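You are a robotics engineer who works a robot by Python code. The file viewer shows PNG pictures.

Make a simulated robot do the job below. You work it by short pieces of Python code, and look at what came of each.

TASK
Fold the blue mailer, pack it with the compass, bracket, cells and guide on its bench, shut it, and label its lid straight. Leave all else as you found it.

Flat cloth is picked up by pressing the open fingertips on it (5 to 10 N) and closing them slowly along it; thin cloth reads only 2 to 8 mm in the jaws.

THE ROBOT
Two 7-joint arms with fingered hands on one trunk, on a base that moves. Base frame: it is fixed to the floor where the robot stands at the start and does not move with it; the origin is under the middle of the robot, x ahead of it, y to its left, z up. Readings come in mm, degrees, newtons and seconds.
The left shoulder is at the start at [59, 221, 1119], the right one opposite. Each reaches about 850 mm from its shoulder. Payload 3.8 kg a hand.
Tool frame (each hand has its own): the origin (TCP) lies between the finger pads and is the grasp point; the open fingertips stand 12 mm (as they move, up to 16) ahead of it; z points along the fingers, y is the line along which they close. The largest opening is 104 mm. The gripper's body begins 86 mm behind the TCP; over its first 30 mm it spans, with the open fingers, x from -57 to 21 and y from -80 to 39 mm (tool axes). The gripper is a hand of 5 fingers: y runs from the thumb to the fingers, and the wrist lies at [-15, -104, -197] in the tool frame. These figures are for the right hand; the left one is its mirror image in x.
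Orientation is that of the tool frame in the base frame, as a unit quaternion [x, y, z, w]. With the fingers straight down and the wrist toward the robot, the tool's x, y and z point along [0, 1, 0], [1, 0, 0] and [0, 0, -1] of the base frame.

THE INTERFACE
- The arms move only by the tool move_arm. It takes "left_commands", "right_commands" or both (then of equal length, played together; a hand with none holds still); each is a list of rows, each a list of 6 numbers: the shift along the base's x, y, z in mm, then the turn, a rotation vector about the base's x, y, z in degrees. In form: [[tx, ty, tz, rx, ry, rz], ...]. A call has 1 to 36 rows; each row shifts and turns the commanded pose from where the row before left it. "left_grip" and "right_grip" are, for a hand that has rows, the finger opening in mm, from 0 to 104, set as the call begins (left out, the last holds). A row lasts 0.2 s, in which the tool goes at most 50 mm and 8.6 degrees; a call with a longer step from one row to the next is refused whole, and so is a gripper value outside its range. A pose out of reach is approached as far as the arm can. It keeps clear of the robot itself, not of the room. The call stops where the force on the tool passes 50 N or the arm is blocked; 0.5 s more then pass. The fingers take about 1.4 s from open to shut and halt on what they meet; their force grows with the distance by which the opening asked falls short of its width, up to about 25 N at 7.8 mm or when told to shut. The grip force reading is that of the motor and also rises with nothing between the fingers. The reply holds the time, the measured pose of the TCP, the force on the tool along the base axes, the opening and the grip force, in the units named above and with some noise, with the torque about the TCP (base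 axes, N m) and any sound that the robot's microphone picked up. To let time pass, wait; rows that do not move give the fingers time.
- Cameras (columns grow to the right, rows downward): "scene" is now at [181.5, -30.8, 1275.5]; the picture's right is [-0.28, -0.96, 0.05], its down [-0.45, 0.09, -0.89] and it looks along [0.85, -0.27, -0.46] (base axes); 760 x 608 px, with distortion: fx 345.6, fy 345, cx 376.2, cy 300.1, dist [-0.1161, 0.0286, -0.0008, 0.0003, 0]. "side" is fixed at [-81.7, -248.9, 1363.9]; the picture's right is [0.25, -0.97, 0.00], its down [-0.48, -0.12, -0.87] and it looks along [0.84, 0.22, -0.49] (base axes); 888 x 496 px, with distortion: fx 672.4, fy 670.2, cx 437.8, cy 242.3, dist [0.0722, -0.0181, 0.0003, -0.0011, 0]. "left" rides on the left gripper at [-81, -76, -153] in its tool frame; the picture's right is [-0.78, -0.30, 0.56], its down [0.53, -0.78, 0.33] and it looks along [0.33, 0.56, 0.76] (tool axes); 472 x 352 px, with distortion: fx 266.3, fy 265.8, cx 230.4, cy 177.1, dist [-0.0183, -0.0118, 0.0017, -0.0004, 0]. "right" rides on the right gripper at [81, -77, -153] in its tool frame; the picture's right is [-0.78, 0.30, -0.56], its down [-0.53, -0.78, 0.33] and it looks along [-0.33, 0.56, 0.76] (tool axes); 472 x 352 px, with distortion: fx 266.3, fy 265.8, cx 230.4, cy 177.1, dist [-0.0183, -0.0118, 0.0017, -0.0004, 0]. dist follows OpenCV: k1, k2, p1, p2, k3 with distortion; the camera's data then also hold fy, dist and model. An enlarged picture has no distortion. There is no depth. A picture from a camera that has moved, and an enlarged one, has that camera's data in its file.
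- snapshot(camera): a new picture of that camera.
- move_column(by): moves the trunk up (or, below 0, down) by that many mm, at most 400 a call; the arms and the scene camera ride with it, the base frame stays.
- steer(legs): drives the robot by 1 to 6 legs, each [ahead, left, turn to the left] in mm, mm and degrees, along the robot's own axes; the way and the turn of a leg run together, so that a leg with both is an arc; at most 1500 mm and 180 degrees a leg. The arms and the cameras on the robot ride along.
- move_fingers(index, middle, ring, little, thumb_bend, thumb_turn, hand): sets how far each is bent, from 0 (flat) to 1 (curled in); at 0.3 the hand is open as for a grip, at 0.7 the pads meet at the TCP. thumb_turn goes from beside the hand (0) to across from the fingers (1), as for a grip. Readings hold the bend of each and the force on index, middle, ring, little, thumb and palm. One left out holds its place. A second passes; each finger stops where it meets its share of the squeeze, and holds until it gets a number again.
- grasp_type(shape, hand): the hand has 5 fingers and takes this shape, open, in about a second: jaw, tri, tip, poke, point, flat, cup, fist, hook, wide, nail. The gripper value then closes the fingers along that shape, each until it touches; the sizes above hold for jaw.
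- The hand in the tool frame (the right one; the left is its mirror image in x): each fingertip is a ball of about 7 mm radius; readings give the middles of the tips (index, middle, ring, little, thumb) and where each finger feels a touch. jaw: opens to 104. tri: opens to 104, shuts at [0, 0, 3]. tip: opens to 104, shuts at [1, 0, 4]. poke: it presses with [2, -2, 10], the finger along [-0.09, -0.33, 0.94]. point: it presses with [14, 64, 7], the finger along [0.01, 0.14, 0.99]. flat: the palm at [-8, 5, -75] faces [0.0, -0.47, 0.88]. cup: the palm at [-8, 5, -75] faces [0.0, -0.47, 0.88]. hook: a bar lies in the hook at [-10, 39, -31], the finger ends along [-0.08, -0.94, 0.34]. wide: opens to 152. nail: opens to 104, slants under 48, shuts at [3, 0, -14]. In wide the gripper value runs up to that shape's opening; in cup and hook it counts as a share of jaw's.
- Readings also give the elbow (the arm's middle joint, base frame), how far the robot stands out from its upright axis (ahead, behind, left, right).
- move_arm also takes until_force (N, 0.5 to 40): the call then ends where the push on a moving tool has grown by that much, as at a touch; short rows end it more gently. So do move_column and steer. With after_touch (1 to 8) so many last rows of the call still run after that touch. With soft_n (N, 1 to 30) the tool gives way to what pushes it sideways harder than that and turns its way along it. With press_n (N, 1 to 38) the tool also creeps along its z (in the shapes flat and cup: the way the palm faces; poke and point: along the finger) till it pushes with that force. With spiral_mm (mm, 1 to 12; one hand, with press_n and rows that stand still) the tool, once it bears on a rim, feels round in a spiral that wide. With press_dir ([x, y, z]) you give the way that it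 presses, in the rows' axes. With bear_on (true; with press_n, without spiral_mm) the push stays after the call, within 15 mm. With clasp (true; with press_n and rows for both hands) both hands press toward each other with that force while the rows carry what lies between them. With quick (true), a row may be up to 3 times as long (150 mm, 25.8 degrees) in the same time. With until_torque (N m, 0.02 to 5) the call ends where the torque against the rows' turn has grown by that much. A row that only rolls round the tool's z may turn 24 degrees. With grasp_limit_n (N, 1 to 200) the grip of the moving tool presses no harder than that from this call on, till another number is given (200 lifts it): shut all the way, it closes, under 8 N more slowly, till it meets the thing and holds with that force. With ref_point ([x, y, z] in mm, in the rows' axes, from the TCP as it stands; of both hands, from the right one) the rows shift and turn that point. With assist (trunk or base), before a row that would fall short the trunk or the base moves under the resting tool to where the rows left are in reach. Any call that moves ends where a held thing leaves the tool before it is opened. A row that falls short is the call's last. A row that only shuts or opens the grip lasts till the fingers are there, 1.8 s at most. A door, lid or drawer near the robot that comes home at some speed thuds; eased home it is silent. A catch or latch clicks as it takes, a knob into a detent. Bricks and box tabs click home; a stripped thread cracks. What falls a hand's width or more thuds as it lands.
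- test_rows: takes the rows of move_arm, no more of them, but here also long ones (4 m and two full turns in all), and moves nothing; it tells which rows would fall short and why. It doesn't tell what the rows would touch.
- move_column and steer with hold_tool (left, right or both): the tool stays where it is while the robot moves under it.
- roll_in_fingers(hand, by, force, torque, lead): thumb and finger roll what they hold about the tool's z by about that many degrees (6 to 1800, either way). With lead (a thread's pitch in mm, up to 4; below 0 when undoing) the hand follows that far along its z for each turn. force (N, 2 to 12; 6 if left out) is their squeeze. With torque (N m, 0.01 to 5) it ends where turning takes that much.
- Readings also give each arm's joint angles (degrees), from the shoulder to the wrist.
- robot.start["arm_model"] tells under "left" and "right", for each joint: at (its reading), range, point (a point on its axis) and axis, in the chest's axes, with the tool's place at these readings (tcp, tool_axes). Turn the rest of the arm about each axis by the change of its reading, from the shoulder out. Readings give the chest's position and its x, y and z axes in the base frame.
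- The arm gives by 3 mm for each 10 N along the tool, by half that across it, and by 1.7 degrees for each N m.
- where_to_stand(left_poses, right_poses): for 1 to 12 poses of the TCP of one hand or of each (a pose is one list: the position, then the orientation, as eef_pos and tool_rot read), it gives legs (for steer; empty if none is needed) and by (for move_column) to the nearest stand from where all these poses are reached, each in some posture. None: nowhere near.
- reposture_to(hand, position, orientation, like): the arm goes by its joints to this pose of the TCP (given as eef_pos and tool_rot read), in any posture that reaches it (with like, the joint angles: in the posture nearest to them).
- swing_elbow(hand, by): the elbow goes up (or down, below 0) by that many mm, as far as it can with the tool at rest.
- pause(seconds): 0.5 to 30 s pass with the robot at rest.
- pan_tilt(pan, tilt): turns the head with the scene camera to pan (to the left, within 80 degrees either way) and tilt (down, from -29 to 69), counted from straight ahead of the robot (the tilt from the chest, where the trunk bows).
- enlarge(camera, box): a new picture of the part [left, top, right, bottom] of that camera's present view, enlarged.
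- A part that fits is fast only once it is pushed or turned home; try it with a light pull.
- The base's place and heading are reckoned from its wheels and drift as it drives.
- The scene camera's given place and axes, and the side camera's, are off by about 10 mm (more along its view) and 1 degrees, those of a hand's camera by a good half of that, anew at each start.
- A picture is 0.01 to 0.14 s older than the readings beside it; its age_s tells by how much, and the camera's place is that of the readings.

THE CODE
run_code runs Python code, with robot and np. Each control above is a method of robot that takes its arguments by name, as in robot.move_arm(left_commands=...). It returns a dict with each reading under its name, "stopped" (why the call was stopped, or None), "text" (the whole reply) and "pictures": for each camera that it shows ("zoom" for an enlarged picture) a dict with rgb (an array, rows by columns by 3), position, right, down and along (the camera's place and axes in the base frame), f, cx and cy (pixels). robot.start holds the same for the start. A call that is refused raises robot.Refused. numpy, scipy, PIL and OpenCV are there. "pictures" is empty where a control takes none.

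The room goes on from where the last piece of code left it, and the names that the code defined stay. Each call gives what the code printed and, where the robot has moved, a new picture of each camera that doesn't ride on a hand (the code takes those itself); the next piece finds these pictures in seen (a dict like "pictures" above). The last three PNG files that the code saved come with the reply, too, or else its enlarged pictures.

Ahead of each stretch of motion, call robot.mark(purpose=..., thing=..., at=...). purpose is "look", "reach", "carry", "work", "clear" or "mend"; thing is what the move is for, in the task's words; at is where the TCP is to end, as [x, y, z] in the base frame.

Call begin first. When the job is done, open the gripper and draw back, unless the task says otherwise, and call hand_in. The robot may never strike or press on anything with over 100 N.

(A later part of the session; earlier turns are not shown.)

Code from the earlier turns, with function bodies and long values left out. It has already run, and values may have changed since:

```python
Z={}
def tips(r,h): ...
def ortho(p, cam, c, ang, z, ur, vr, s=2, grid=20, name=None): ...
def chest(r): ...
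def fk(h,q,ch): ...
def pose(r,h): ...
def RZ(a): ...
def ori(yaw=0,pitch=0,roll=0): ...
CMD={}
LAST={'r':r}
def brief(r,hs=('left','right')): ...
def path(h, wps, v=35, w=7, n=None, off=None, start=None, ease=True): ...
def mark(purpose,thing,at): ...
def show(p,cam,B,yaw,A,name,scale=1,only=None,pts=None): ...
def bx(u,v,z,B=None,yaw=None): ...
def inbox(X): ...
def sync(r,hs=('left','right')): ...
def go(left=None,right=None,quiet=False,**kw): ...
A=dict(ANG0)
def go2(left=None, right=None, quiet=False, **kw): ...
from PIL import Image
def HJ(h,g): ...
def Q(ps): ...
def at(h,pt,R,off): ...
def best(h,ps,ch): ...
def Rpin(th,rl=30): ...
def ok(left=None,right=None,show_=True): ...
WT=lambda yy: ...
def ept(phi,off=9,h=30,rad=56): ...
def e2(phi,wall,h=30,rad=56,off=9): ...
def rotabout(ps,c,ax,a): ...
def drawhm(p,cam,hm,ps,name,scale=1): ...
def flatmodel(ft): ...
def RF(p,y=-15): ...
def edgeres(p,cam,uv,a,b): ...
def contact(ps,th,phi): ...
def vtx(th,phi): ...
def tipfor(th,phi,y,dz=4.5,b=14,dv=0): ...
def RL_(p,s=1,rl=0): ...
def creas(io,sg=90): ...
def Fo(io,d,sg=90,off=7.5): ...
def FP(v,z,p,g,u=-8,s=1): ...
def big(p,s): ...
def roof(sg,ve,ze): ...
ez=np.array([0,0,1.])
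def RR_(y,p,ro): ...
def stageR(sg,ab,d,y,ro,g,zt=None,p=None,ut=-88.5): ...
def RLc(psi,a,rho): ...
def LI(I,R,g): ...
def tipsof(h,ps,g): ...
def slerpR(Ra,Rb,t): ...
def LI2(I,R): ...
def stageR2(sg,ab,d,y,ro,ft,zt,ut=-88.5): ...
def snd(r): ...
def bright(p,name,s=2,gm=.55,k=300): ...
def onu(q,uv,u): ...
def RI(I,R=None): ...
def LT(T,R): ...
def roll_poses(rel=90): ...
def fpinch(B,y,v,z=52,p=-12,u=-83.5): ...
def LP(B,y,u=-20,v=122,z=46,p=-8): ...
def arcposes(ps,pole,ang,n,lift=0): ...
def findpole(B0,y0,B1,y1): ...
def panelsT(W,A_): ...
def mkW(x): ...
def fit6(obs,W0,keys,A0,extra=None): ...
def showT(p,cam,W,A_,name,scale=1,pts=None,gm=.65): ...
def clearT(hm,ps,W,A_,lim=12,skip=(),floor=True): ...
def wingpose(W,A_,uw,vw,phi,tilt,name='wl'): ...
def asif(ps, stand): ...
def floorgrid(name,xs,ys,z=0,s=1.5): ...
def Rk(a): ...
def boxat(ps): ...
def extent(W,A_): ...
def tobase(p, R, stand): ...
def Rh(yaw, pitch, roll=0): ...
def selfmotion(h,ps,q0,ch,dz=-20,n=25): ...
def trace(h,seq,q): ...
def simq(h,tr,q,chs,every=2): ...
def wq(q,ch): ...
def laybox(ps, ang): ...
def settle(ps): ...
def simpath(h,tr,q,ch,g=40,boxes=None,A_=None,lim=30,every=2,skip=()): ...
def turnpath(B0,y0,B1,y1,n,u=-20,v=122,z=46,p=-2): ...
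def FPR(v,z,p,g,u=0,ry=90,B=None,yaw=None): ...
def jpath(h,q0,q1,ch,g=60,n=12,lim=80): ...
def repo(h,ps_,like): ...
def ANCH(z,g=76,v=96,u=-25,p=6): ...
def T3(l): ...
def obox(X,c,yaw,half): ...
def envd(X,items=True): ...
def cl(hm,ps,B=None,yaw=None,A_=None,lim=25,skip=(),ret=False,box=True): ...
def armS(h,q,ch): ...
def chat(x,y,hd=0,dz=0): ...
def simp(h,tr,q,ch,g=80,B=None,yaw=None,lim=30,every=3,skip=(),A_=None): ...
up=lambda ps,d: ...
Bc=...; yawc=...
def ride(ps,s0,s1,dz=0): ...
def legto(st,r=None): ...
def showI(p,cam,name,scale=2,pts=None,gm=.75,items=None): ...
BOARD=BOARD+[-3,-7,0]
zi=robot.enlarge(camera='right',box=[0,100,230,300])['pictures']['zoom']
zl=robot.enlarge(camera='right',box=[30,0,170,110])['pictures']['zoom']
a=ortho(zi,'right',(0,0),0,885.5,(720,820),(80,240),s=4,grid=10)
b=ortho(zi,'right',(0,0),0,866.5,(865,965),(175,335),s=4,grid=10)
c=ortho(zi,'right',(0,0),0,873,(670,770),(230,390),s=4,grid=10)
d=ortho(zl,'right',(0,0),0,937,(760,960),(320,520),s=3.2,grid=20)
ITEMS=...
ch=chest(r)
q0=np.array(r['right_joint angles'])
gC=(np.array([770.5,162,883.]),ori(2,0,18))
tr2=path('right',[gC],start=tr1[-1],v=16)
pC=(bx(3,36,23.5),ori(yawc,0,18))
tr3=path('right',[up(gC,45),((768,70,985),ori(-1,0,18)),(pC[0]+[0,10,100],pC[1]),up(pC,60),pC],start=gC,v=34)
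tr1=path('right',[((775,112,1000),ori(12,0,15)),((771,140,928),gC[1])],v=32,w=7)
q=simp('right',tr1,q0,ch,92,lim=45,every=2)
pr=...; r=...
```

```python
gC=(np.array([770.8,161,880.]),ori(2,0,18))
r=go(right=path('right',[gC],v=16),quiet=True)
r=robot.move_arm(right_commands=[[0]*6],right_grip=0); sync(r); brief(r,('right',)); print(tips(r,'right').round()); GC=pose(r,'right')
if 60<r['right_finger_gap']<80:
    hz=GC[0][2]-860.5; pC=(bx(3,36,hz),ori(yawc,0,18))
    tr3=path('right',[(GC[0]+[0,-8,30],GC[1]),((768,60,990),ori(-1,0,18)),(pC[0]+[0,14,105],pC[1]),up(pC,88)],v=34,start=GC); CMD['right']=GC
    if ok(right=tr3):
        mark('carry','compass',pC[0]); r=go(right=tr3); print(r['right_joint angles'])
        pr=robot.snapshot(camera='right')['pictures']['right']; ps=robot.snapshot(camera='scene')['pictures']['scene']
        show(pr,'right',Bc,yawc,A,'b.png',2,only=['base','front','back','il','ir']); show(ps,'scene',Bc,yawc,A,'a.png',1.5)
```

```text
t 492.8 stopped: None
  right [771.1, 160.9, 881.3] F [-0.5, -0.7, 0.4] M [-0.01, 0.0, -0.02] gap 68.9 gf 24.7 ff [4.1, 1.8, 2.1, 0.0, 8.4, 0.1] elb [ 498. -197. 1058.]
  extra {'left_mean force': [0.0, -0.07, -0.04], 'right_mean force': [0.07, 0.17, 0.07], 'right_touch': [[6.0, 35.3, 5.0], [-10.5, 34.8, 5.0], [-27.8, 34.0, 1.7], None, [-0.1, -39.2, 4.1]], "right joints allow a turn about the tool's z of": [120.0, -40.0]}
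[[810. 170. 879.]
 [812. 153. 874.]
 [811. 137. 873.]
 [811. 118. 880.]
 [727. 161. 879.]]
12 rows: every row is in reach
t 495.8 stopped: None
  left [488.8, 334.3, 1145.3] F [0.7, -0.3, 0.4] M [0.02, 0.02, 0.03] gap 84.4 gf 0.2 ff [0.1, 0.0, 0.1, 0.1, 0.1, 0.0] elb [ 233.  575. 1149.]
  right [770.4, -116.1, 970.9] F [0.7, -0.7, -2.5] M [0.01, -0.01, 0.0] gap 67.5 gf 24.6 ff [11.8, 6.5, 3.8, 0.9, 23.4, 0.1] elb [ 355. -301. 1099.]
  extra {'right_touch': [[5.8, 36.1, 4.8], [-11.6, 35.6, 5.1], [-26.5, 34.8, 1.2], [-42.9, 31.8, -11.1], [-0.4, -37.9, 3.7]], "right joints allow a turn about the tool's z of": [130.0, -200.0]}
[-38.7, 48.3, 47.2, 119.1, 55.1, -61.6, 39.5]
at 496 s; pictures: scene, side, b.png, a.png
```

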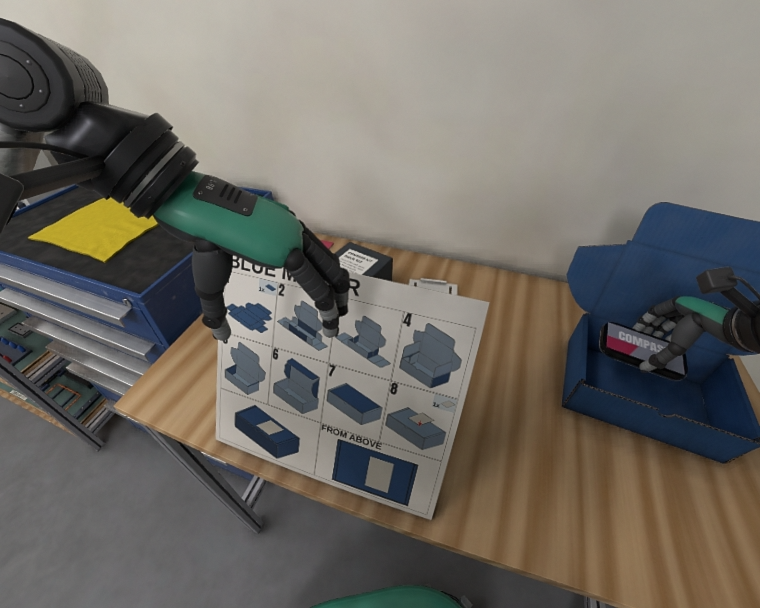

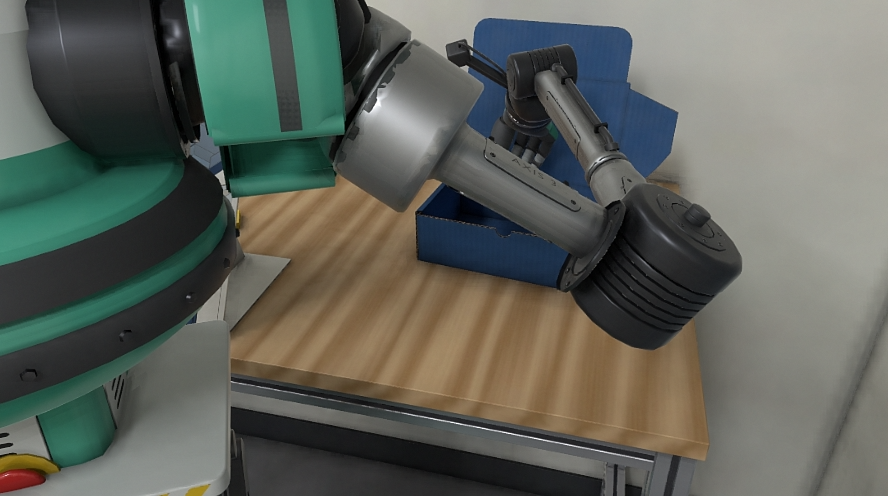

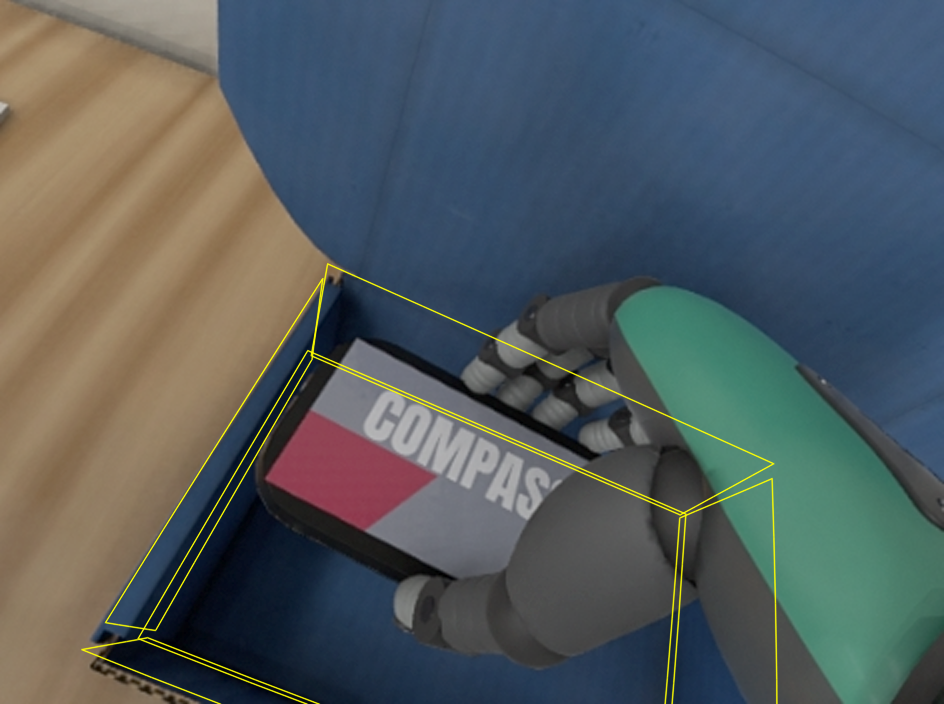

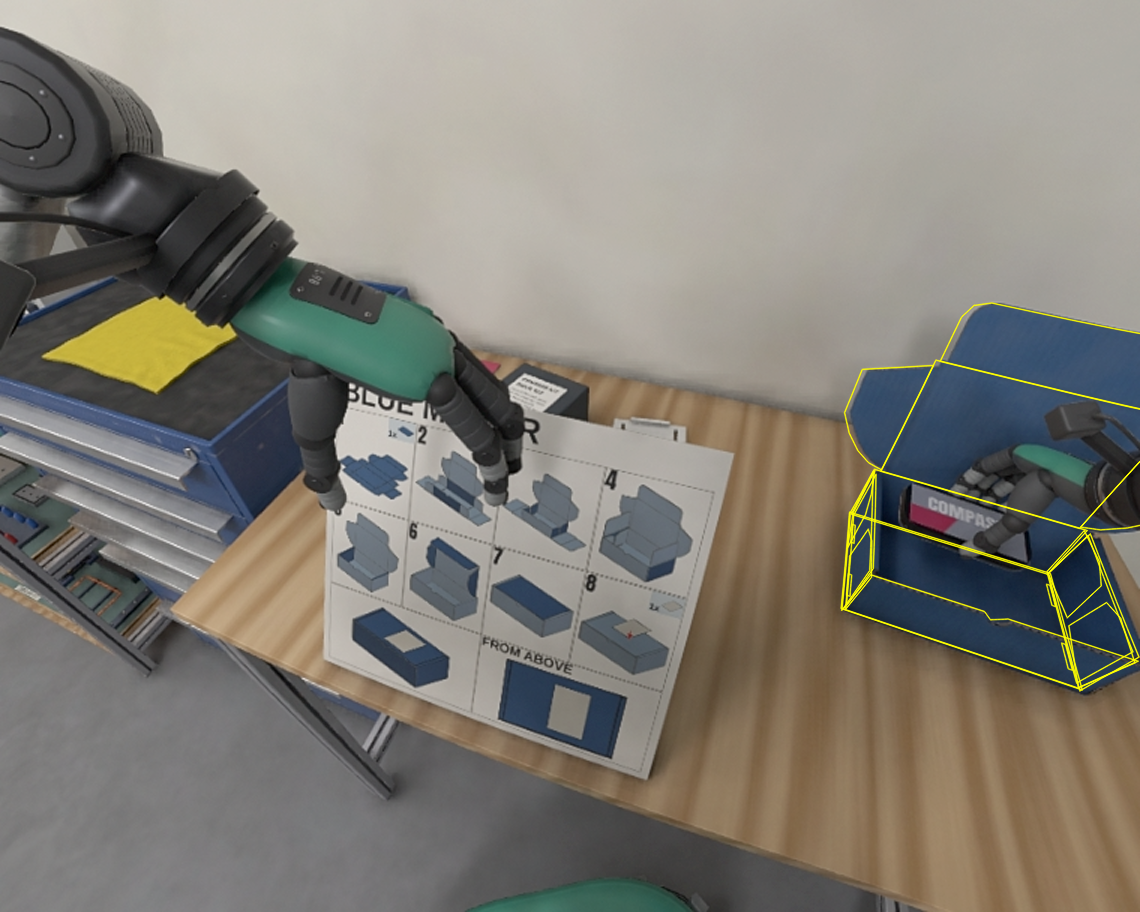

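```python
Bc=Bc+[-2,-4,0]; pC=(bx(3,34,hz),ori(yawc,0,18))
r=go(right=path('right',[up(pC,12)],v=22),quiet=True)
r=go(right=path('right',[up(pC,-4)],v=5,ease=False),until_force=4,quiet=True); brief(r,('right',)); print(inbox(pose(r,'right')[0]).round(1),hz)
if inbox(pose(r,'right')[0])[2]<hz+5:
    p0=pose(r,'right'); CMD['right']=p0; mark('clear','compass',p0[0]+ez*95)
    tr=[p0]*2+path('right',[up(p0,95)],v=26)
    r=go2(right=tr,right_grip=86); snd(r)
    pr=robot.snapshot(camera='right')['pictures']['right']; show(pr,'right',Bc,yawc,A,'b.png',2,only=['base','front','back','il','ir'])
```

```text
right off by [ 0.1 -0.9  4.2]
t 498.8 stopped: stopped in row 4 (right hand): the force on the tool changed by as much as was asked; the commanded pose now lies on the row's line, as far along as the tool got
  left [488.6, 334.3, 1145.3] F [-0.5, 0.8, -0.2] M [-0.02, 0.02, -0.02] gap 84.4 gf 0.0 ff [0.0, 0.0, 0.0, 0.1, 0.0, 0.1] elb [ 233.  575. 1149.]
  right [767.8, -122.6, 884.3] F [0.3, -0.7, -0.3] M [-0.03, 0.04, -0.01] gap 67.2 gf 24.6 ff [11.6, 6.7, 3.8, 1.0, 23.6, 0.1] elb [ 347. -292. 1084.]
  extra {'right_touch': [[6.5, 35.6, 5.0], [-11.0, 36.2, 5.2], [-26.7, 35.3, 2.1], [-42.2, 32.1, -10.5], [-1.1, -37.1, 3.6]], "right joints allow a turn about the tool's z of": [140.0, -190.0], 'stopped in row 4 (right hand)': "the force on the tool changed by as much as was asked; the commanded pose now lies on the row's line, as far along as the tool got"}
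t 498.8 stopped: stopped in row 4 (right hand): the force on the tool changed by as much as was asked; the commanded pose now lies on the row's line, as far along as the tool got
  right [767.8, -122.6, 884.3] F [0.3, -0.7, -0.3] M [-0.03, 0.04, -0.01] gap 67.2 gf 24.6 ff [11.6, 6.7, 3.8, 1.0, 23.6, 0.1] elb [ 347. -292. 1084.]
  extra {'right_touch': [[6.5, 35.6, 5.0], [-11.0, 36.2, 5.2], [-26.7, 35.3, 2.1], [-42.2, 32.1, -10.5], [-1.1, -37.1, 3.6]], "right joints allow a turn about the tool's z of": [140.0, -190.0], 'stopped in row 4 (right hand)': "the force on the tool changed by as much as was asked; the commanded pose now lies on the row's line, as far along as the tool got"}
[ 3.2 33.1 21. ] 20.799999999999955
t 501.8 stopped: None
  left [488.5, 334.4, 1145.6] F [-0.3, 1.4, 0.1] M [0.0, 0.0, 0.0] gap 84.4 gf 0.0 ff [0.0, 0.0, 0.0, 0.1, 0.0, 0.1] elb [ 236.  575. 1148.]
  right [767.8, -122.1, 980.9] F [0.0, 0.4, -0.1] M [0.0, -0.01, 0.0] gap 86.9 gf 0.0 ff [0.0, 0.0, 0.1, 0.0, 0.1, 0.1] elb [ 356. -308. 1102.]
  extra {"right joints allow a turn about the tool's z of": [140.0, -190.0]}
SOUND: []
at 502 s; pictures: scene, side, b.png
```

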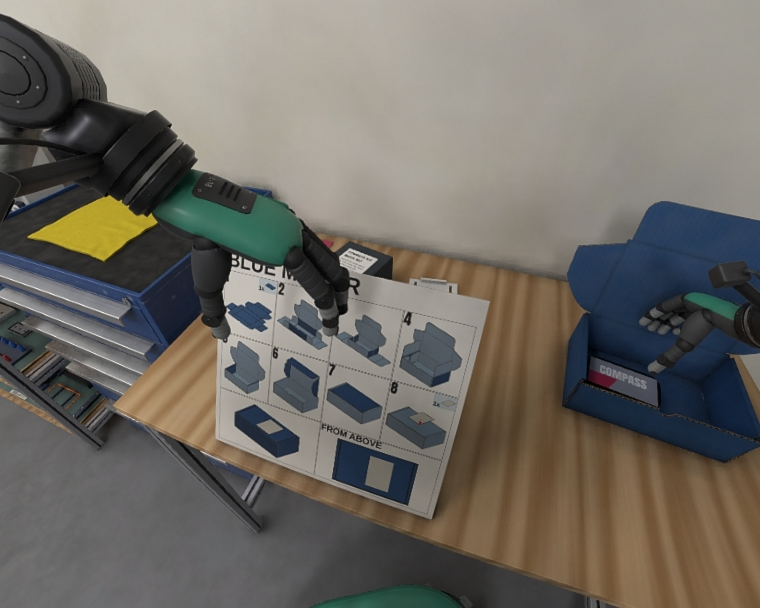

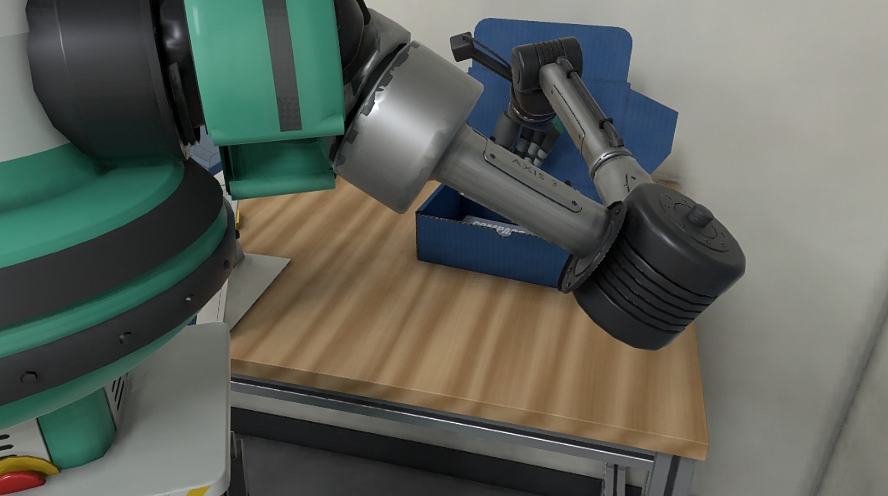

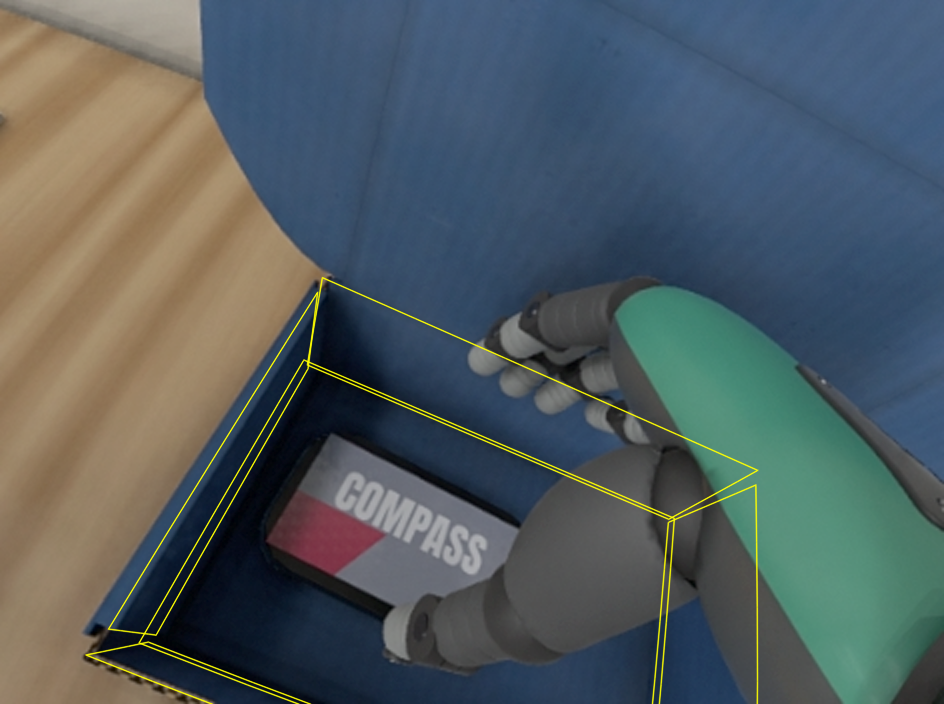

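```python
ITEMS.pop('compass',None); r=LAST['r']; q0=np.array(r['right_joint angles']); ch=chest(r)
gB=(np.array([915.3,253.5,875.5])+RZ(8.1)@[0,5,0],ori(8.1,0,4))
tr1=path('right',[((772,20,985),ori(0,0,15)),((800,125,975),ori(4,0,12)),((890,230,935),ori(7,0,6)),up(gB,30)],v=36,w=7)
q=simp('right',tr1,q0,ch,78,lim=45,every=1)
q2=simp('right',[gB],q,ch,74,lim=45)
m=min(cl(HJ('right',80),x,ret=True) for x in tr1[:-2]); print(m)
if ok(right=tr1+path('right',[gB],start=tr1[-1],v=12)) and m>14:
    mark('reach','bracket',gB[0]); r=go(right=tr1,right_grip=76); print(r['right_joint angles'])
    pr=robot.snapshot(camera='right')['pictures']['right']; showI(pr,'right','b.png',pts=tips(r,'right')); print(tips(r,'right').round(1))
```

```text
0 [ 768. -107.  981.] [-39.  50.  48. 121.  55. -63.  41.] 0 elb [ 361. -304. 1104.] back:ringD41 lid:middleM26 | 
   1 [768. -77. 983.] [-37.  53.  44. 122.  53. -64.  46.] 0 elb [ 378. -305. 1110.] back:ringD44 lid:middleM29 wl:indexD45 il:indexD42 | 
   2 [769. -41. 984.] [-34.  58.  38. 124.  50. -64.  53.] 0 elb [ 403. -304. 1120.] lid:middleM31 wl:middleM33 sl:middleD31 il:middleD29 | 
   3 [771.  -6. 985.] [-30.  65.  30. 124.  48. -64.  60.] 0 elb [ 432. -302. 1138.] lid:ringM35 wl:middleM32 sl:ringD27 il:ringD28 | 
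   4 [773.  29. 985.] [-23.  74.  19. 123.  48. -62.  68.] 0 elb [ 468. -297. 1171.] wl:middleM33 sl:ringD44 | 
   5 [779.  64. 983.] [-34.  97.  22. 121.  50. -50.  86.] 0 elb [ 517. -273. 1266.] wl:ringM32 | 
   6 [789.  98. 979.] [-43. 110.  27. 117.  52. -45.  94.] 0 elb [ 550. -233. 1303.] wl:littleM41 | 
   7 [802. 130. 974.] [-50. 119.  31. 111.  54. -43.  98.] 0 elb [ 574. -192. 1320.]  | 
   8 [821. 159. 967.] [-55. 128.  34. 104.  58. -41.  98.] 0 elb [ 592. -152. 1326.]  | 
   9 [845. 184. 959.] [-60. 135.  37.  95.  62. -39.  95.] 0 elb [ 604. -114. 1323.]  | 
   10 [869. 208. 948.] [-63. 144.  34.  85.  70. -35.  92.] 0 elb [ 611.  -69. 1323.]  | 
   11 [891. 231. 934.] [-63. 144.  33.  84.  66. -29.  95.] 26 elb [ 611.  -68. 1323.]  | 
   12 [907. 250. 916.] [-63. 144.  31.  85.  61. -26.  99.] 52 elb [ 611.  -69. 1322.] table:middleD41 bracket:middleD36 | 
   13 [915. 258. 906.] [-63. 144.  30.  85.  59. -24. 101.] 66 elb [ 611.  -69. 1322.] table:middleD30 bracket:middleD29 | 
   0 [915. 258. 876.] [-63. 144.  27.  86.  52. -22. 109.] 84 elb [ 612.  -70. 1321.] table:middleD0 bracket:middleD9 | 
25.71523085513013
18 rows: every row is in reach
t 505.7 stopped: None
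  left [488.5, 334.6, 1145.4] F [0.1, 0.0, -0.6] M [0.02, -0.01, 0.02] gap 84.4 gf 0.1 ff [0.0, 0.0, 0.0, 0.0, 0.1, 0.0] elb [ 236.  575. 1148.]
  right [915.8, 259.1, 907.9] F [-0.9, -0.4, -0.6] M [0.02, 0.03, 0.0] gap 75.9 gf 0.1 ff [0.0, 0.0, 0.0, 0.0, 0.1, 0.1] elb [ 578.  -15. 1098.]
  extra {"right joints allow a turn about the tool's z of": [40.0, -60.0]}
[56.4, 23.0, -41.6, 56.9, 23.1, -63.8, 45.0]
[[959.1 271.8 904.6]
 [962.6 255.1 903.8]
 [965.3 239.4 905. ]
 [968.9 223.1 919.5]
 [870.7 252.9 904.6]]
at 506 s; pictures: scene, side, b.png
```

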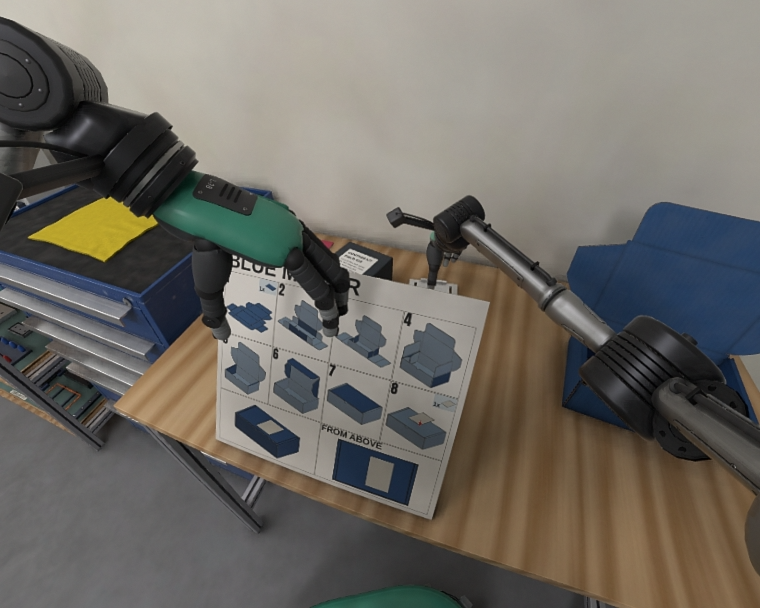

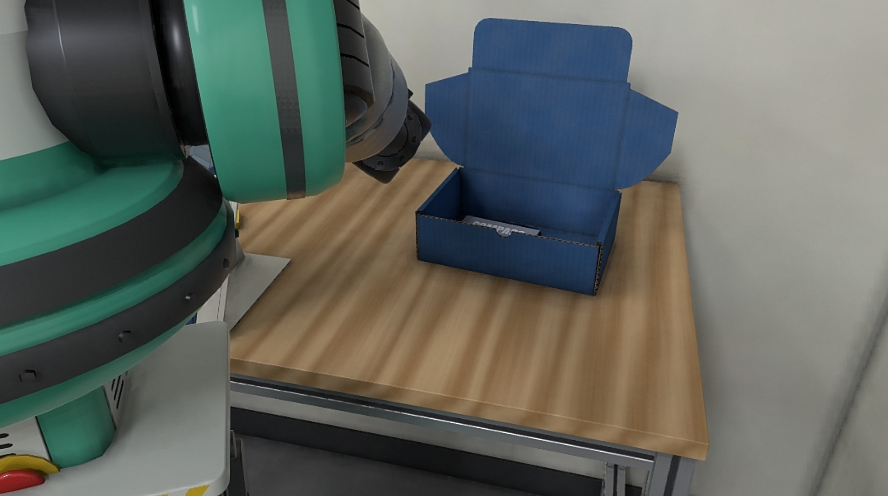

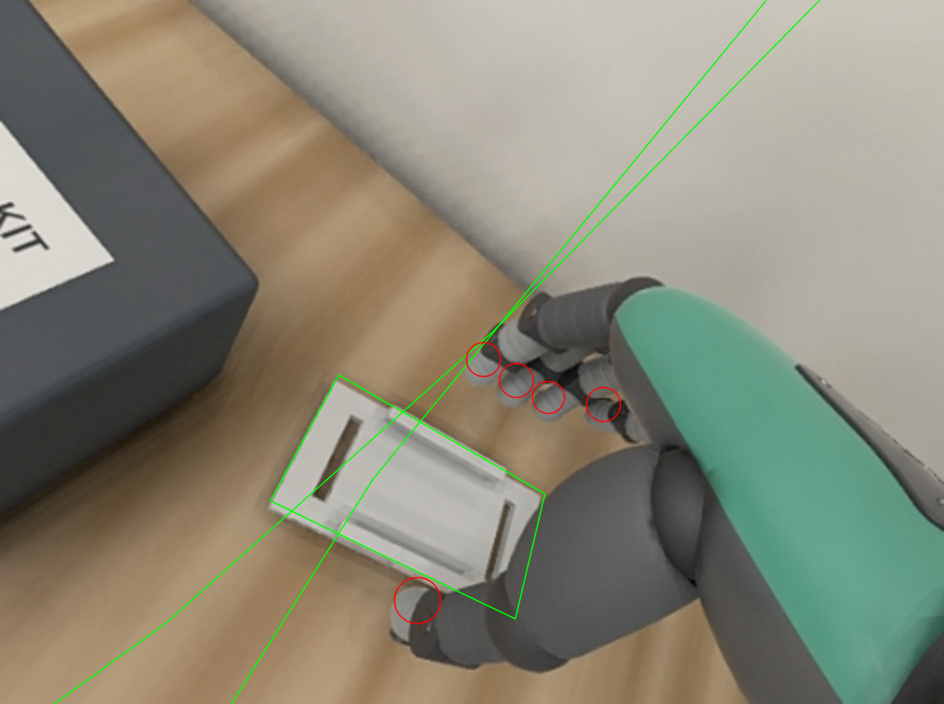

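```python
gB=(np.array([915.0,253.5,874.8])+RZ(8.1)@[0,5,0],ori(8.1,0,4))
r=go(right=path('right',[gB],v=9),quiet=True,until_force=4); print(tips(r,'right').round(1))
r=robot.move_arm(right_commands=[[0]*6]*2,right_grip=0,grasp_limit_n=15); sync(r); brief(r,('right',)); print(tips(r,'right').round(1)); GB=pose(r,'right')
if 40<r['right_finger_gap']<60:
    CMD['right']=GB; hzB=GB[0][2]-860.5; pB=(bx(3,36,26+hzB),ori(yawc,0,4)); mark('carry','bracket',pB[0])
    r=go(right=path('right',[(GB[0]+[0,0,20],GB[1]),(GB[0]+[-18,-22,55],GB[1])],v=18))
    pr=robot.snapshot(camera='right')['pictures']['right']; bright(pr,'b.png',2,.8,260)
```

```text
[[957.5 271.6 869.7]
 [960.9 254.9 869.1]
 [963.4 239.1 870.5]
 [966.8 223.  885.1]
 [869.  253.6 869.8]]
t 509.9 stopped: None
  right [914.1, 259.8, 873.0] F [0.4, 0.6, 0.8] M [0.01, -0.01, 0.0] gap 49.9 gf 15.2 ff [8.0, 5.6, 2.0, 0.0, 14.3, 0.0] elb [ 575.   -7. 1091.]
  extra {'left_mean force': [0.11, 0.13, -0.01], 'right_mean force': [0.25, 0.07, 0.76], 'right_touch': [[5.6, 28.0, 3.6], [-11.8, 28.9, 6.0], [-27.2, 27.5, -0.1], None, [0.7, -26.5, 2.7]], "right joints allow a turn about the tool's z of": [40.0, -60.0]}
[[946.  270.3 869.5]
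 [949.3 254.3 869. ]
 [950.  238.  870.6]
 [950.2 221.5 883. ]
 [882.5 256.7 870.6]]
t 511.5 stopped: None
  left [488.5, 334.5, 1145.4] F [0.3, -0.1, 0.1] M [0.0, -0.02, 0.0] gap 84.4 gf 0.1 ff [0.0, 0.0, 0.1, 0.0, 0.0, 0.0] elb [ 240.  576. 1150.]
  right [895.7, 236.8, 927.1] F [-0.4, 0.5, -0.7] M [0.0, -0.04, 0.02] gap 49.3 gf 15.0 ff [8.0, 4.9, 2.1, 0.1, 15.0, 0.0] elb [ 579.  -51. 1092.]
  extra {'right_touch': [[6.5, 29.3, 3.3], [-10.7, 27.9, 3.6], [-26.9, 27.2, 0.3], None, [0.4, -26.8, 3.2]], "right joints allow a turn about the tool's z of": [60.0, -80.0]}
at 512 s; pictures: scene, side, b.png
```

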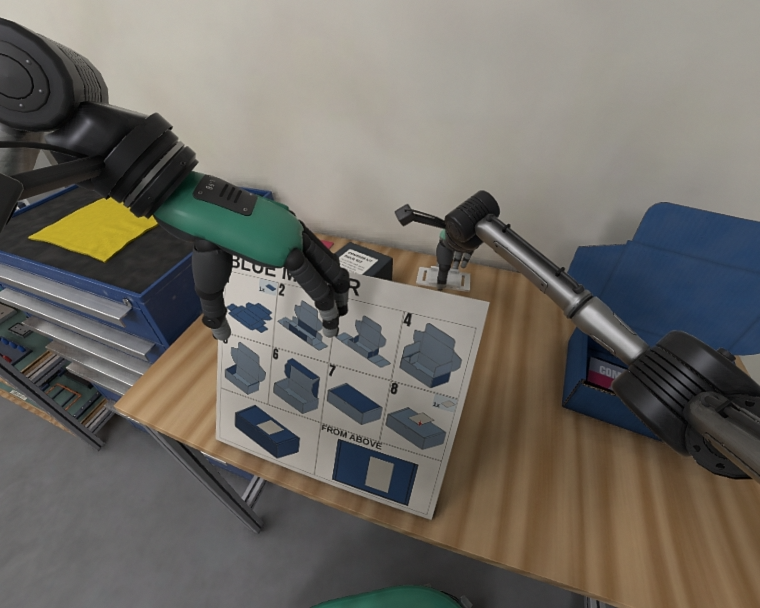

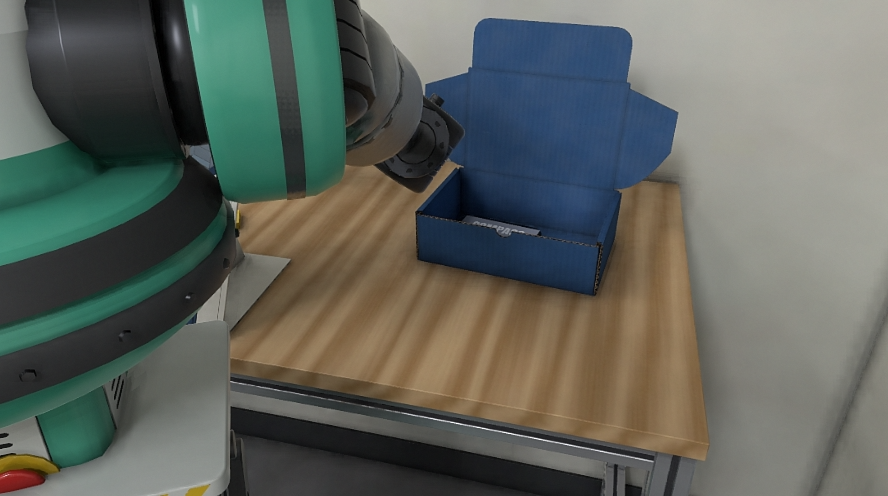

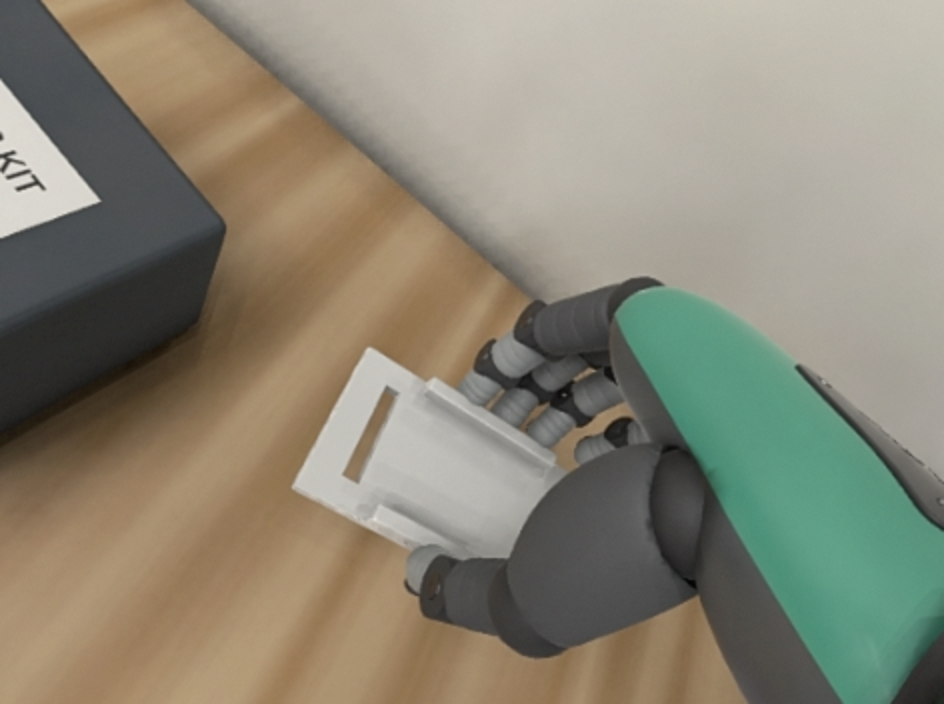

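```python
pB=(bx(3,36.5,25+hzB),ori(yawc,0,4))
tr=path('right',[((815,135,972),ori(4,0,4)),((778,20,984),ori(-1,0,4)),(pB[0]+[2,18,78],pB[1]),up(pB,45),up(pB,10)],v=34)
m=min(cl(HJ('right',52),x,ret=True) for x in tr); print(m,[cl(HJ('right',52),x,lim=30) for x in tr])
if ok(right=tr) and m>12:
    r=go(right=tr); print(r['right_joint angles'])
    if r['right_grasp_force']>8 and not r['stopped']:
        r=go(right=path('right',[up(pB,-5)],v=5,ease=False),until_force=2.5,quiet=True); z=inbox(pose(r,'right')[0]); print(z.round(1),25+hzB)
        if z[2]<25+hzB+5:
            p0=pose(r,'right'); CMD['right']=p0; mark('clear','bracket',p0[0]+ez*80)
            r=go2(right=[p0]*2+path('right',[up(p0,80)],v=26),right_grip=74,grasp_limit_n=200); snd(r)
    pr=robot.snapshot(camera='right')['pictures']['right']; show(pr,'right',Bc,yawc,A,'b.png',2,only=['base','front','back','il','ir'])
```

```text
26.126665782233466 ['', '', '', '', '', '', '', '', '', 'sl:middleD28 il:middleD27', '', '', '', 'back:middleM29 lid:middleP28', 'back:middleP26 lid:middleP26']
15 rows: every row is in reach
t 515.0 stopped: None
  left [488.3, 334.4, 1145.5] F [-0.3, -0.1, 0.9] M [0.02, 0.03, 0.01] gap 84.4 gf 0.1 ff [0.0, 0.0, 0.1, 0.0, 0.1, 0.0] elb [ 236.  575. 1148.]
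  right [769.1, -119.7, 911.6] F [-0.2, 0.4, -1.0] M [0.01, 0.01, 0.01] gap 48.8 gf 14.9 ff [7.7, 5.5, 2.0, 0.0, 15.0, 0.1] elb [ 470. -296. 1328.]
  extra {'right_touch': [[5.2, 29.0, 4.3], [-10.3, 28.0, 4.1], [-26.9, 28.3, 0.2], None, [0.3, -27.7, 2.6]], "right joints allow a turn about the tool's z of": [130.0, -360.0]}
[16.7, 109.5, -52.9, 117.5, 37.0, -32.4, 96.1]
[ 3.6 36.1 32.8] 37.5
t 518.9 stopped: None
  left [488.4, 334.2, 1145.6] F [0.2, 0.5, -0.1] M [-0.03, 0.0, 0.0] gap 84.4 gf 0.1 ff [0.0, 0.1, 0.1, 0.0, 0.0, 0.1] elb [ 236.  577. 1150.]
  right [766.8, -119.1, 975.4] F [-0.6, 0.6, 0.2] M [0.02, -0.01, -0.03] gap 75.1 gf 0.1 ff [0.0, 0.1, 0.1, 0.0, 0.0, 0.1] elb [ 450. -282. 1384.]
  extra {"right joints allow a turn about the tool's z of": [120.0, -360.0]}
SOUND: []
at 519 s; pictures: scene, side, b.png
```

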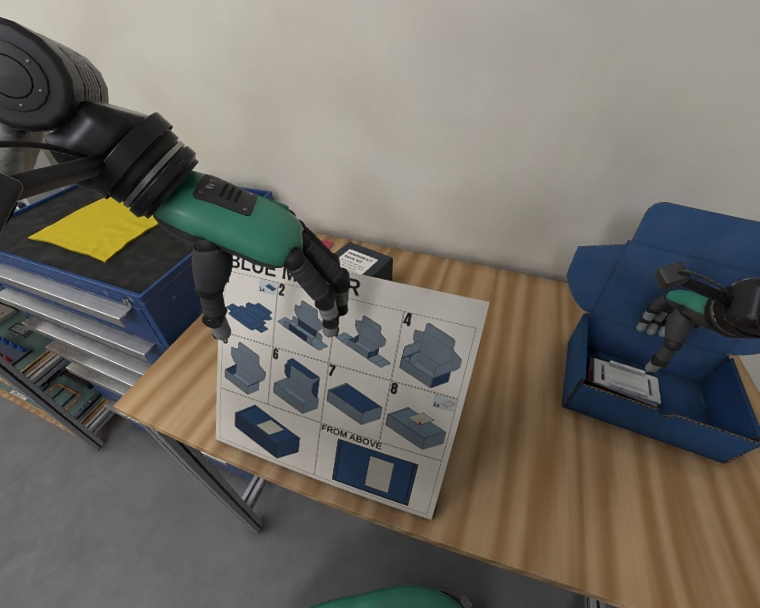

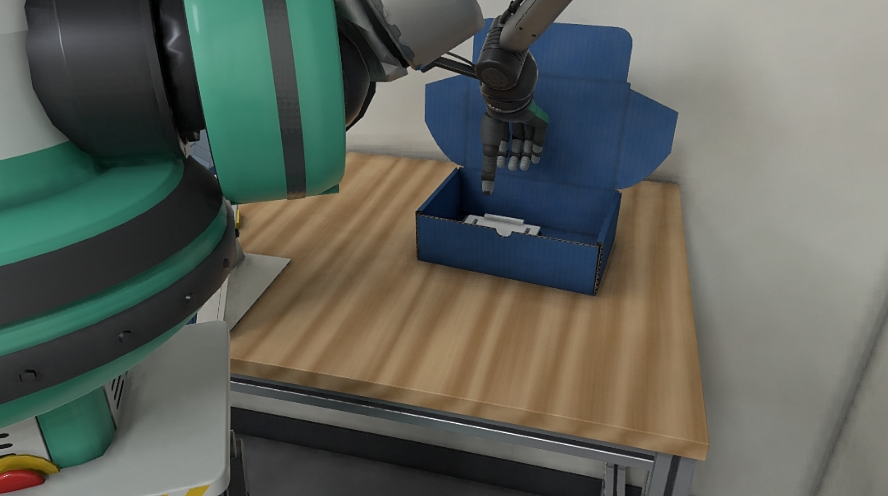

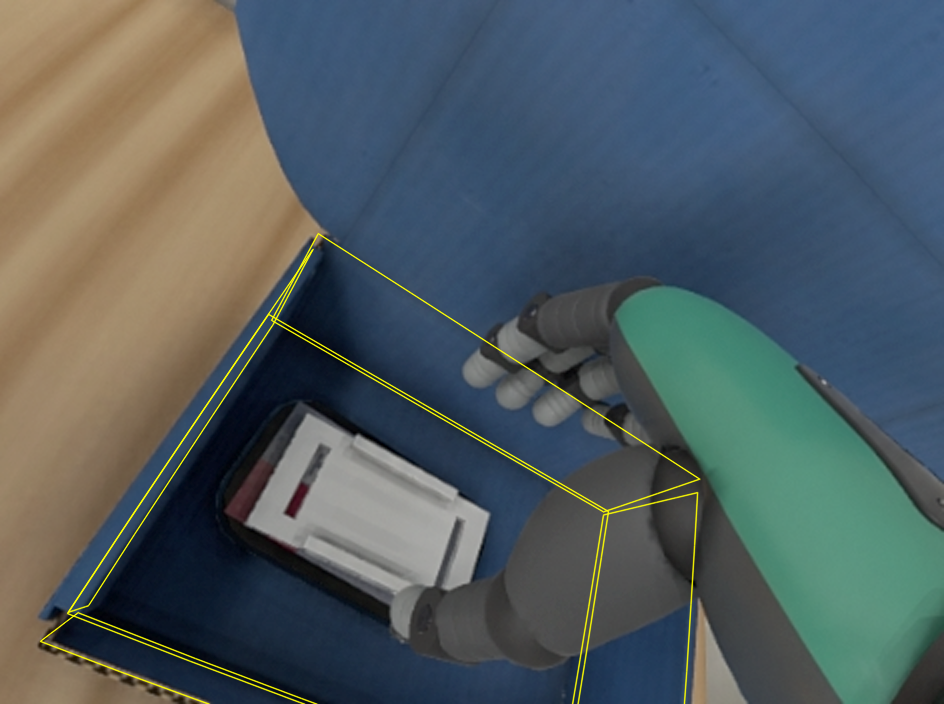

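```python
r=LAST['r']; q0=np.array(r['right_joint angles']); ch=chest(r); print(q0,fk('right',q0,ch)[2][1].round())
qs=selfmotion('right',CMD['right'],q0,ch,dz=-20,n=10)
gE=(np.array([721.5,306.5,873.5])+RZ(117.5)@[0,4,0],ori(117.5,0,3))
trE=path('right',[((770,20,990),ori(25,0,8)),((765,140,975),ori(70,0,5)),((735,270,935),ori(110,0,3)),up(gE,35)],v=36,w=8)
for k in (5,6,7):
    print('start',qs[k].round()); simp('right',trE,qs[k],ch,78,lim=35,every=3)
```

```text
[ 16.4 121.3 -47.4 122.4  51.7 -29.9  89.7] [ 328.  -49. 1246.]
[ 24. 118. -52. 122.  53. -34.  84.] [ 442. -295. 1360.] 0.0
[ 44. 113. -65. 122.  54. -41.  75.] [ 428. -315. 1320.] 0.0
[ 68. 110. -84. 122.  54. -48.  69.] [ 415. -328. 1280.] 0.0
[  92.  111. -103.  122.   52.  -54.   63.] [ 405. -333. 1240.] 0.0
[ 113.  114. -119.  122.   50.  -60.   57.] [ 397. -331. 1200.] 0.0
start [ 80. 110. -93. 122.  53. -51.  65.]
   0 [ 769. -104.  978.] [ 80. 109. -93. 122.  54. -50.  63.] 0 elb [ 416. -329. 1259.] lid:middleM25 | 
   3 [770.  -7. 989.] [ 82.  99. -91. 120.  65. -45.  46.] 0 elb [ 461. -311. 1249.] lid:littleD33 wl:ringM30 | 
   6 [769.  66. 988.] [ 82.  88. -90. 113.  81. -43.  19.] 0 elb [ 508. -281. 1239.]  | 
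   9 [766. 123. 978.] [ 81.  76. -89. 103.  97. -45. -11.] 0 elb [ 550. -241. 1227.]  | 
   12 [757. 192. 964.] [ 79.  62. -86.  90. 108. -52. -37.] 0 elb [ 590. -178. 1209.]  | 
   15 [734. 271. 934.] [ 77.  43. -85.  73. 114. -62. -59.] 0 elb [ 613.  -87. 1185.]  | 
   17 [718. 305. 908.] [ 75.  34. -85.  66. 114. -63. -66.] 0 elb [ 612.  -46. 1170.] table:middleD34 cells:middleD25 | 
start [  92.  111. -103.  122.   52.  -54.   63.]
   0 [ 769. -104.  978.] [  93.  109. -103.  122.   54.  -53.   61.] 0 elb [ 411. -331. 1240.] lid:middleM25 | 
   3 [770.  -7. 989.] [  93.   99. -102.  120.   65.  -47.   45.] 0 elb [ 459. -312. 1240.] lid:littleD33 wl:ringM30 | 
   6 [769.  66. 988.] [  94.   88. -102.  113.   81.  -42.   19.] 0 elb [ 508. -281. 1241.]  | 
   9 [766. 123. 978.] [  92.   76. -100.  103.   99.  -43.  -11.] 0 elb [ 552. -239. 1238.]  | 
   12 [757. 192. 964.] [ 87.  61. -96.  90. 113. -49. -39.] 0 elb [ 592. -176. 1226.]  | 
   15 [734. 271. 934.] [ 82.  43. -93.  73. 120. -58. -61.] 0 elb [ 616.  -85. 1201.]  | 
   17 [718. 305. 908.] [ 80.  34. -93.  66. 121. -61. -68.] 0 elb [ 616.  -45. 1186.] table:middleD34 cells:middleD25 | 
start [ 103.  112. -111.  122.   51.  -57.   60.]
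   0 [ 769. -104.  978.] [ 104.  111. -111.  122.   53.  -56.   58.] 0 elb [ 407. -331. 1221.] lid:middleM25 | 
   3 [770.  -7. 989.] [ 105.  100. -112.  120.   64.  -49.   44.] 0 elb [ 457. -312. 1231.] lid:littleD33 wl:ringM30 | 
   6 [769.  66. 988.] [ 104.   88. -112.  113.   81.  -42.   19.] 0 elb [ 509. -281. 1242.]  | 
   9 [766. 123. 978.] [ 101.   76. -111.  103.  102.  -41.  -12.] 0 elb [ 553. -238. 1249.]  | 
   12 [757. 192. 964.] [  94.   61. -105.   90.  117.  -46.  -40.] 0 elb [ 594. -174. 1240.]  | 
   15 [734. 271. 934.] [  87.   42. -100.   73.  125.  -56.  -63.] 0 elb [ 618.  -83. 1215.]  | 
   17 [718. 305. 908.] [ 83.  34. -99.  66. 126. -58. -70.] 0 elb [ 618.  -42. 1198.] table:middleD34 cells:middleD25 |
at 519 s; pictures: none, as the robot has not moved
```

```python
ITEMS['stack']=(tuple(bx(3,30.5,19)),yawc,(36.5,64,19))
def rbox(X):  # rounded compass footprint
    L=inbox(X)-[3,30.5,12.5]; d=np.maximum(np.abs(L)-[21.5,49,12.5],0); return np.hypot(np.maximum(np.hypot(d[:,0],d[:,1])-15,0),d[:,2])
hm=HJ('right',68); res=[]
for yw in (-45,-30,-15,0,15,30,45,60,75,90):
  for u in range(-40,41,10):
    for v in range(-84,-54,4):
        R=ori(yawc+yw,0,3); c=bx(u,v,6.5); p=c+ez*6.5+RZ(yawc+yw)@[0,4,0]
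        C=np.array([c+RZ(yawc+yw)@[a*30,b*22,0] for a in(-1,0,1) for b in(-1,0,1)]); L=inbox(C)
        X=p+hm[0][:,:3]@R.T; Lh=inbox(X); rr=hm[0][:,3]
        wall=min((np.hypot(np.maximum(Lh[:,1]+117.5,0),np.maximum(Lh[:,2]-80,0))-rr).min(),(np.hypot(np.maximum(Lh[:,0]+80,0),np.maximum(Lh[:,2]-80,0))-rr).min(),(80+.1*Lh[:,2]-Lh[:,0]-rr)[Lh[:,2]<300].min())
        sc=[(rbox(X)-rr).min(),wall,rbox(C).min(),L[:,1].min()+110,L[:,0].min()+62]
        res.append((round(min(sc),1),yw,u,v,np.round(sc)))
res.sort(key=lambda a:-a[0]); 
for a in res[:10]: print(a)
```

```text
(np.float64(5.3), 15, -10, -68, array([ 7.,  5.,  5., 13., 17.]))
(np.float64(5.3), 15, 0, -68, array([ 9.,  5.,  5., 13., 27.]))
(np.float64(5.3), 15, 10, -68, array([15.,  5.,  7., 13., 37.]))
(np.float64(4.1), 0, -10, -60, array([10.,  4.,  5., 28., 22.]))
(np.float64(4.1), 0, 0, -60, array([13.,  4.,  4., 28., 32.]))
(np.float64(4.1), 0, 10, -60, array([17.,  4.,  4., 28., 42.]))
(np.float64(3.9), 0, 20, -60, array([15.,  4.,  4., 28., 52.]))
(np.float64(3.9), 30, 10, -72, array([ 7., 11.,  4.,  4., 35.]))
(np.float64(3.7), 15, 10, -64, array([11.,  9.,  4., 17., 37.]))
(np.float64(2.2), 30, 0, -72, array([ 2., 11.,  4.,  4., 25.]))
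at 519 s; pictures: none, as the robot has not moved
```

```python
mark('reach','cells',gE[0])
r=robot.swing_elbow(hand='right',by=-125); sync(r); print(r['right_joint angles'],r['right_elbow'],r['right_eef_pos'])
trE=path('right',[((770,20,990),ori(25,0,8)),((765,140,975),ori(70,0,5)),((735,270,935),ori(110,0,3)),up(gE,35)],v=36,w=8)
q=simp('right',trE,np.array(r['right_joint angles']),chest(r),78,lim=35,every=4)
if ok(right=trE+path('right',[gE],start=trE[-1],v=12)) and q[1]<70:
    r=go(right=trE,right_grip=78); print(r['right_joint angles'])
    pr=robot.snapshot(camera='right')['pictures']['right']; showI(pr,'right','b.png',pts=tips(r,'right'),items={'cells':ITEMS['cells']}); print(tips(r,'right').round(1))
```

```text
[78.5, 110.3, -92.0, 122.4, 53.3, -50.1, 65.8] [411.6, -331.6, 1266.2] [766.7, -119.3, 975.9]
   0 [ 767. -104.  978.] [ 79. 109. -92. 123.  54. -50.  64.] 0 elb [ 416. -329. 1262.] lid:middleM27 | 
   4 [770.  22. 990.] [ 80.  95. -89. 118.  70. -44.  38.] 0 elb [ 478. -302. 1246.] wl:littleD31 | 
   8 [767. 104. 982.] [ 80.  81. -88. 107.  92. -44.  -1.] 0 elb [ 536. -256. 1230.]  | 
   12 [757. 192. 964.] [ 78.  62. -85.  90. 108. -53. -37.] 0 elb [ 589. -178. 1206.]  | 
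   16 [724. 294. 918.] [ 75.  37. -84.  68. 113. -63. -64.] 0 elb [ 613.  -60. 1173.] cells:middleD30 | 
   17 [718. 305. 908.] [ 75.  34. -84.  66. 113. -64. -66.] 0 elb [ 611.  -47. 1168.] table:middleD34 cells:middleD25 | 
23 rows: every row is in reach
right off by [ 1.8 -2.7  2. ]
t 525.0 stopped: None
  left [488.5, 334.4, 1145.7] F [0.5, 0.6, -0.1] M [-0.02, 0.0, 0.03] gap 84.4 gf 0.1 ff [0.0, 0.0, 0.1, 0.0, 0.0, 0.0] elb [ 236.  577. 1150.]
  right [719.8, 302.0, 910.5] F [-0.2, 0.2, -1.0] M [-0.03, 0.0, 0.0] gap 79.1 gf 0.1 ff [0.0, 0.0, 0.0, 0.1, 0.0, 0.0] elb [ 612.  -43. 1176.]
  extra {"right joints allow a turn about the tool's z of": [210.0, -40.0]}
[75.9, 34.2, -86.0, 64.9, 115.4, -63.7, -67.0]
[[693.2 339.9 906.8]
 [708.6 347.4 905.4]
 [723.6 355.6 909. ]
 [737.2 363.4 921.9]
 [741.4 260.2 907.6]]
at 525 s; pictures: scene, side, b.png
```

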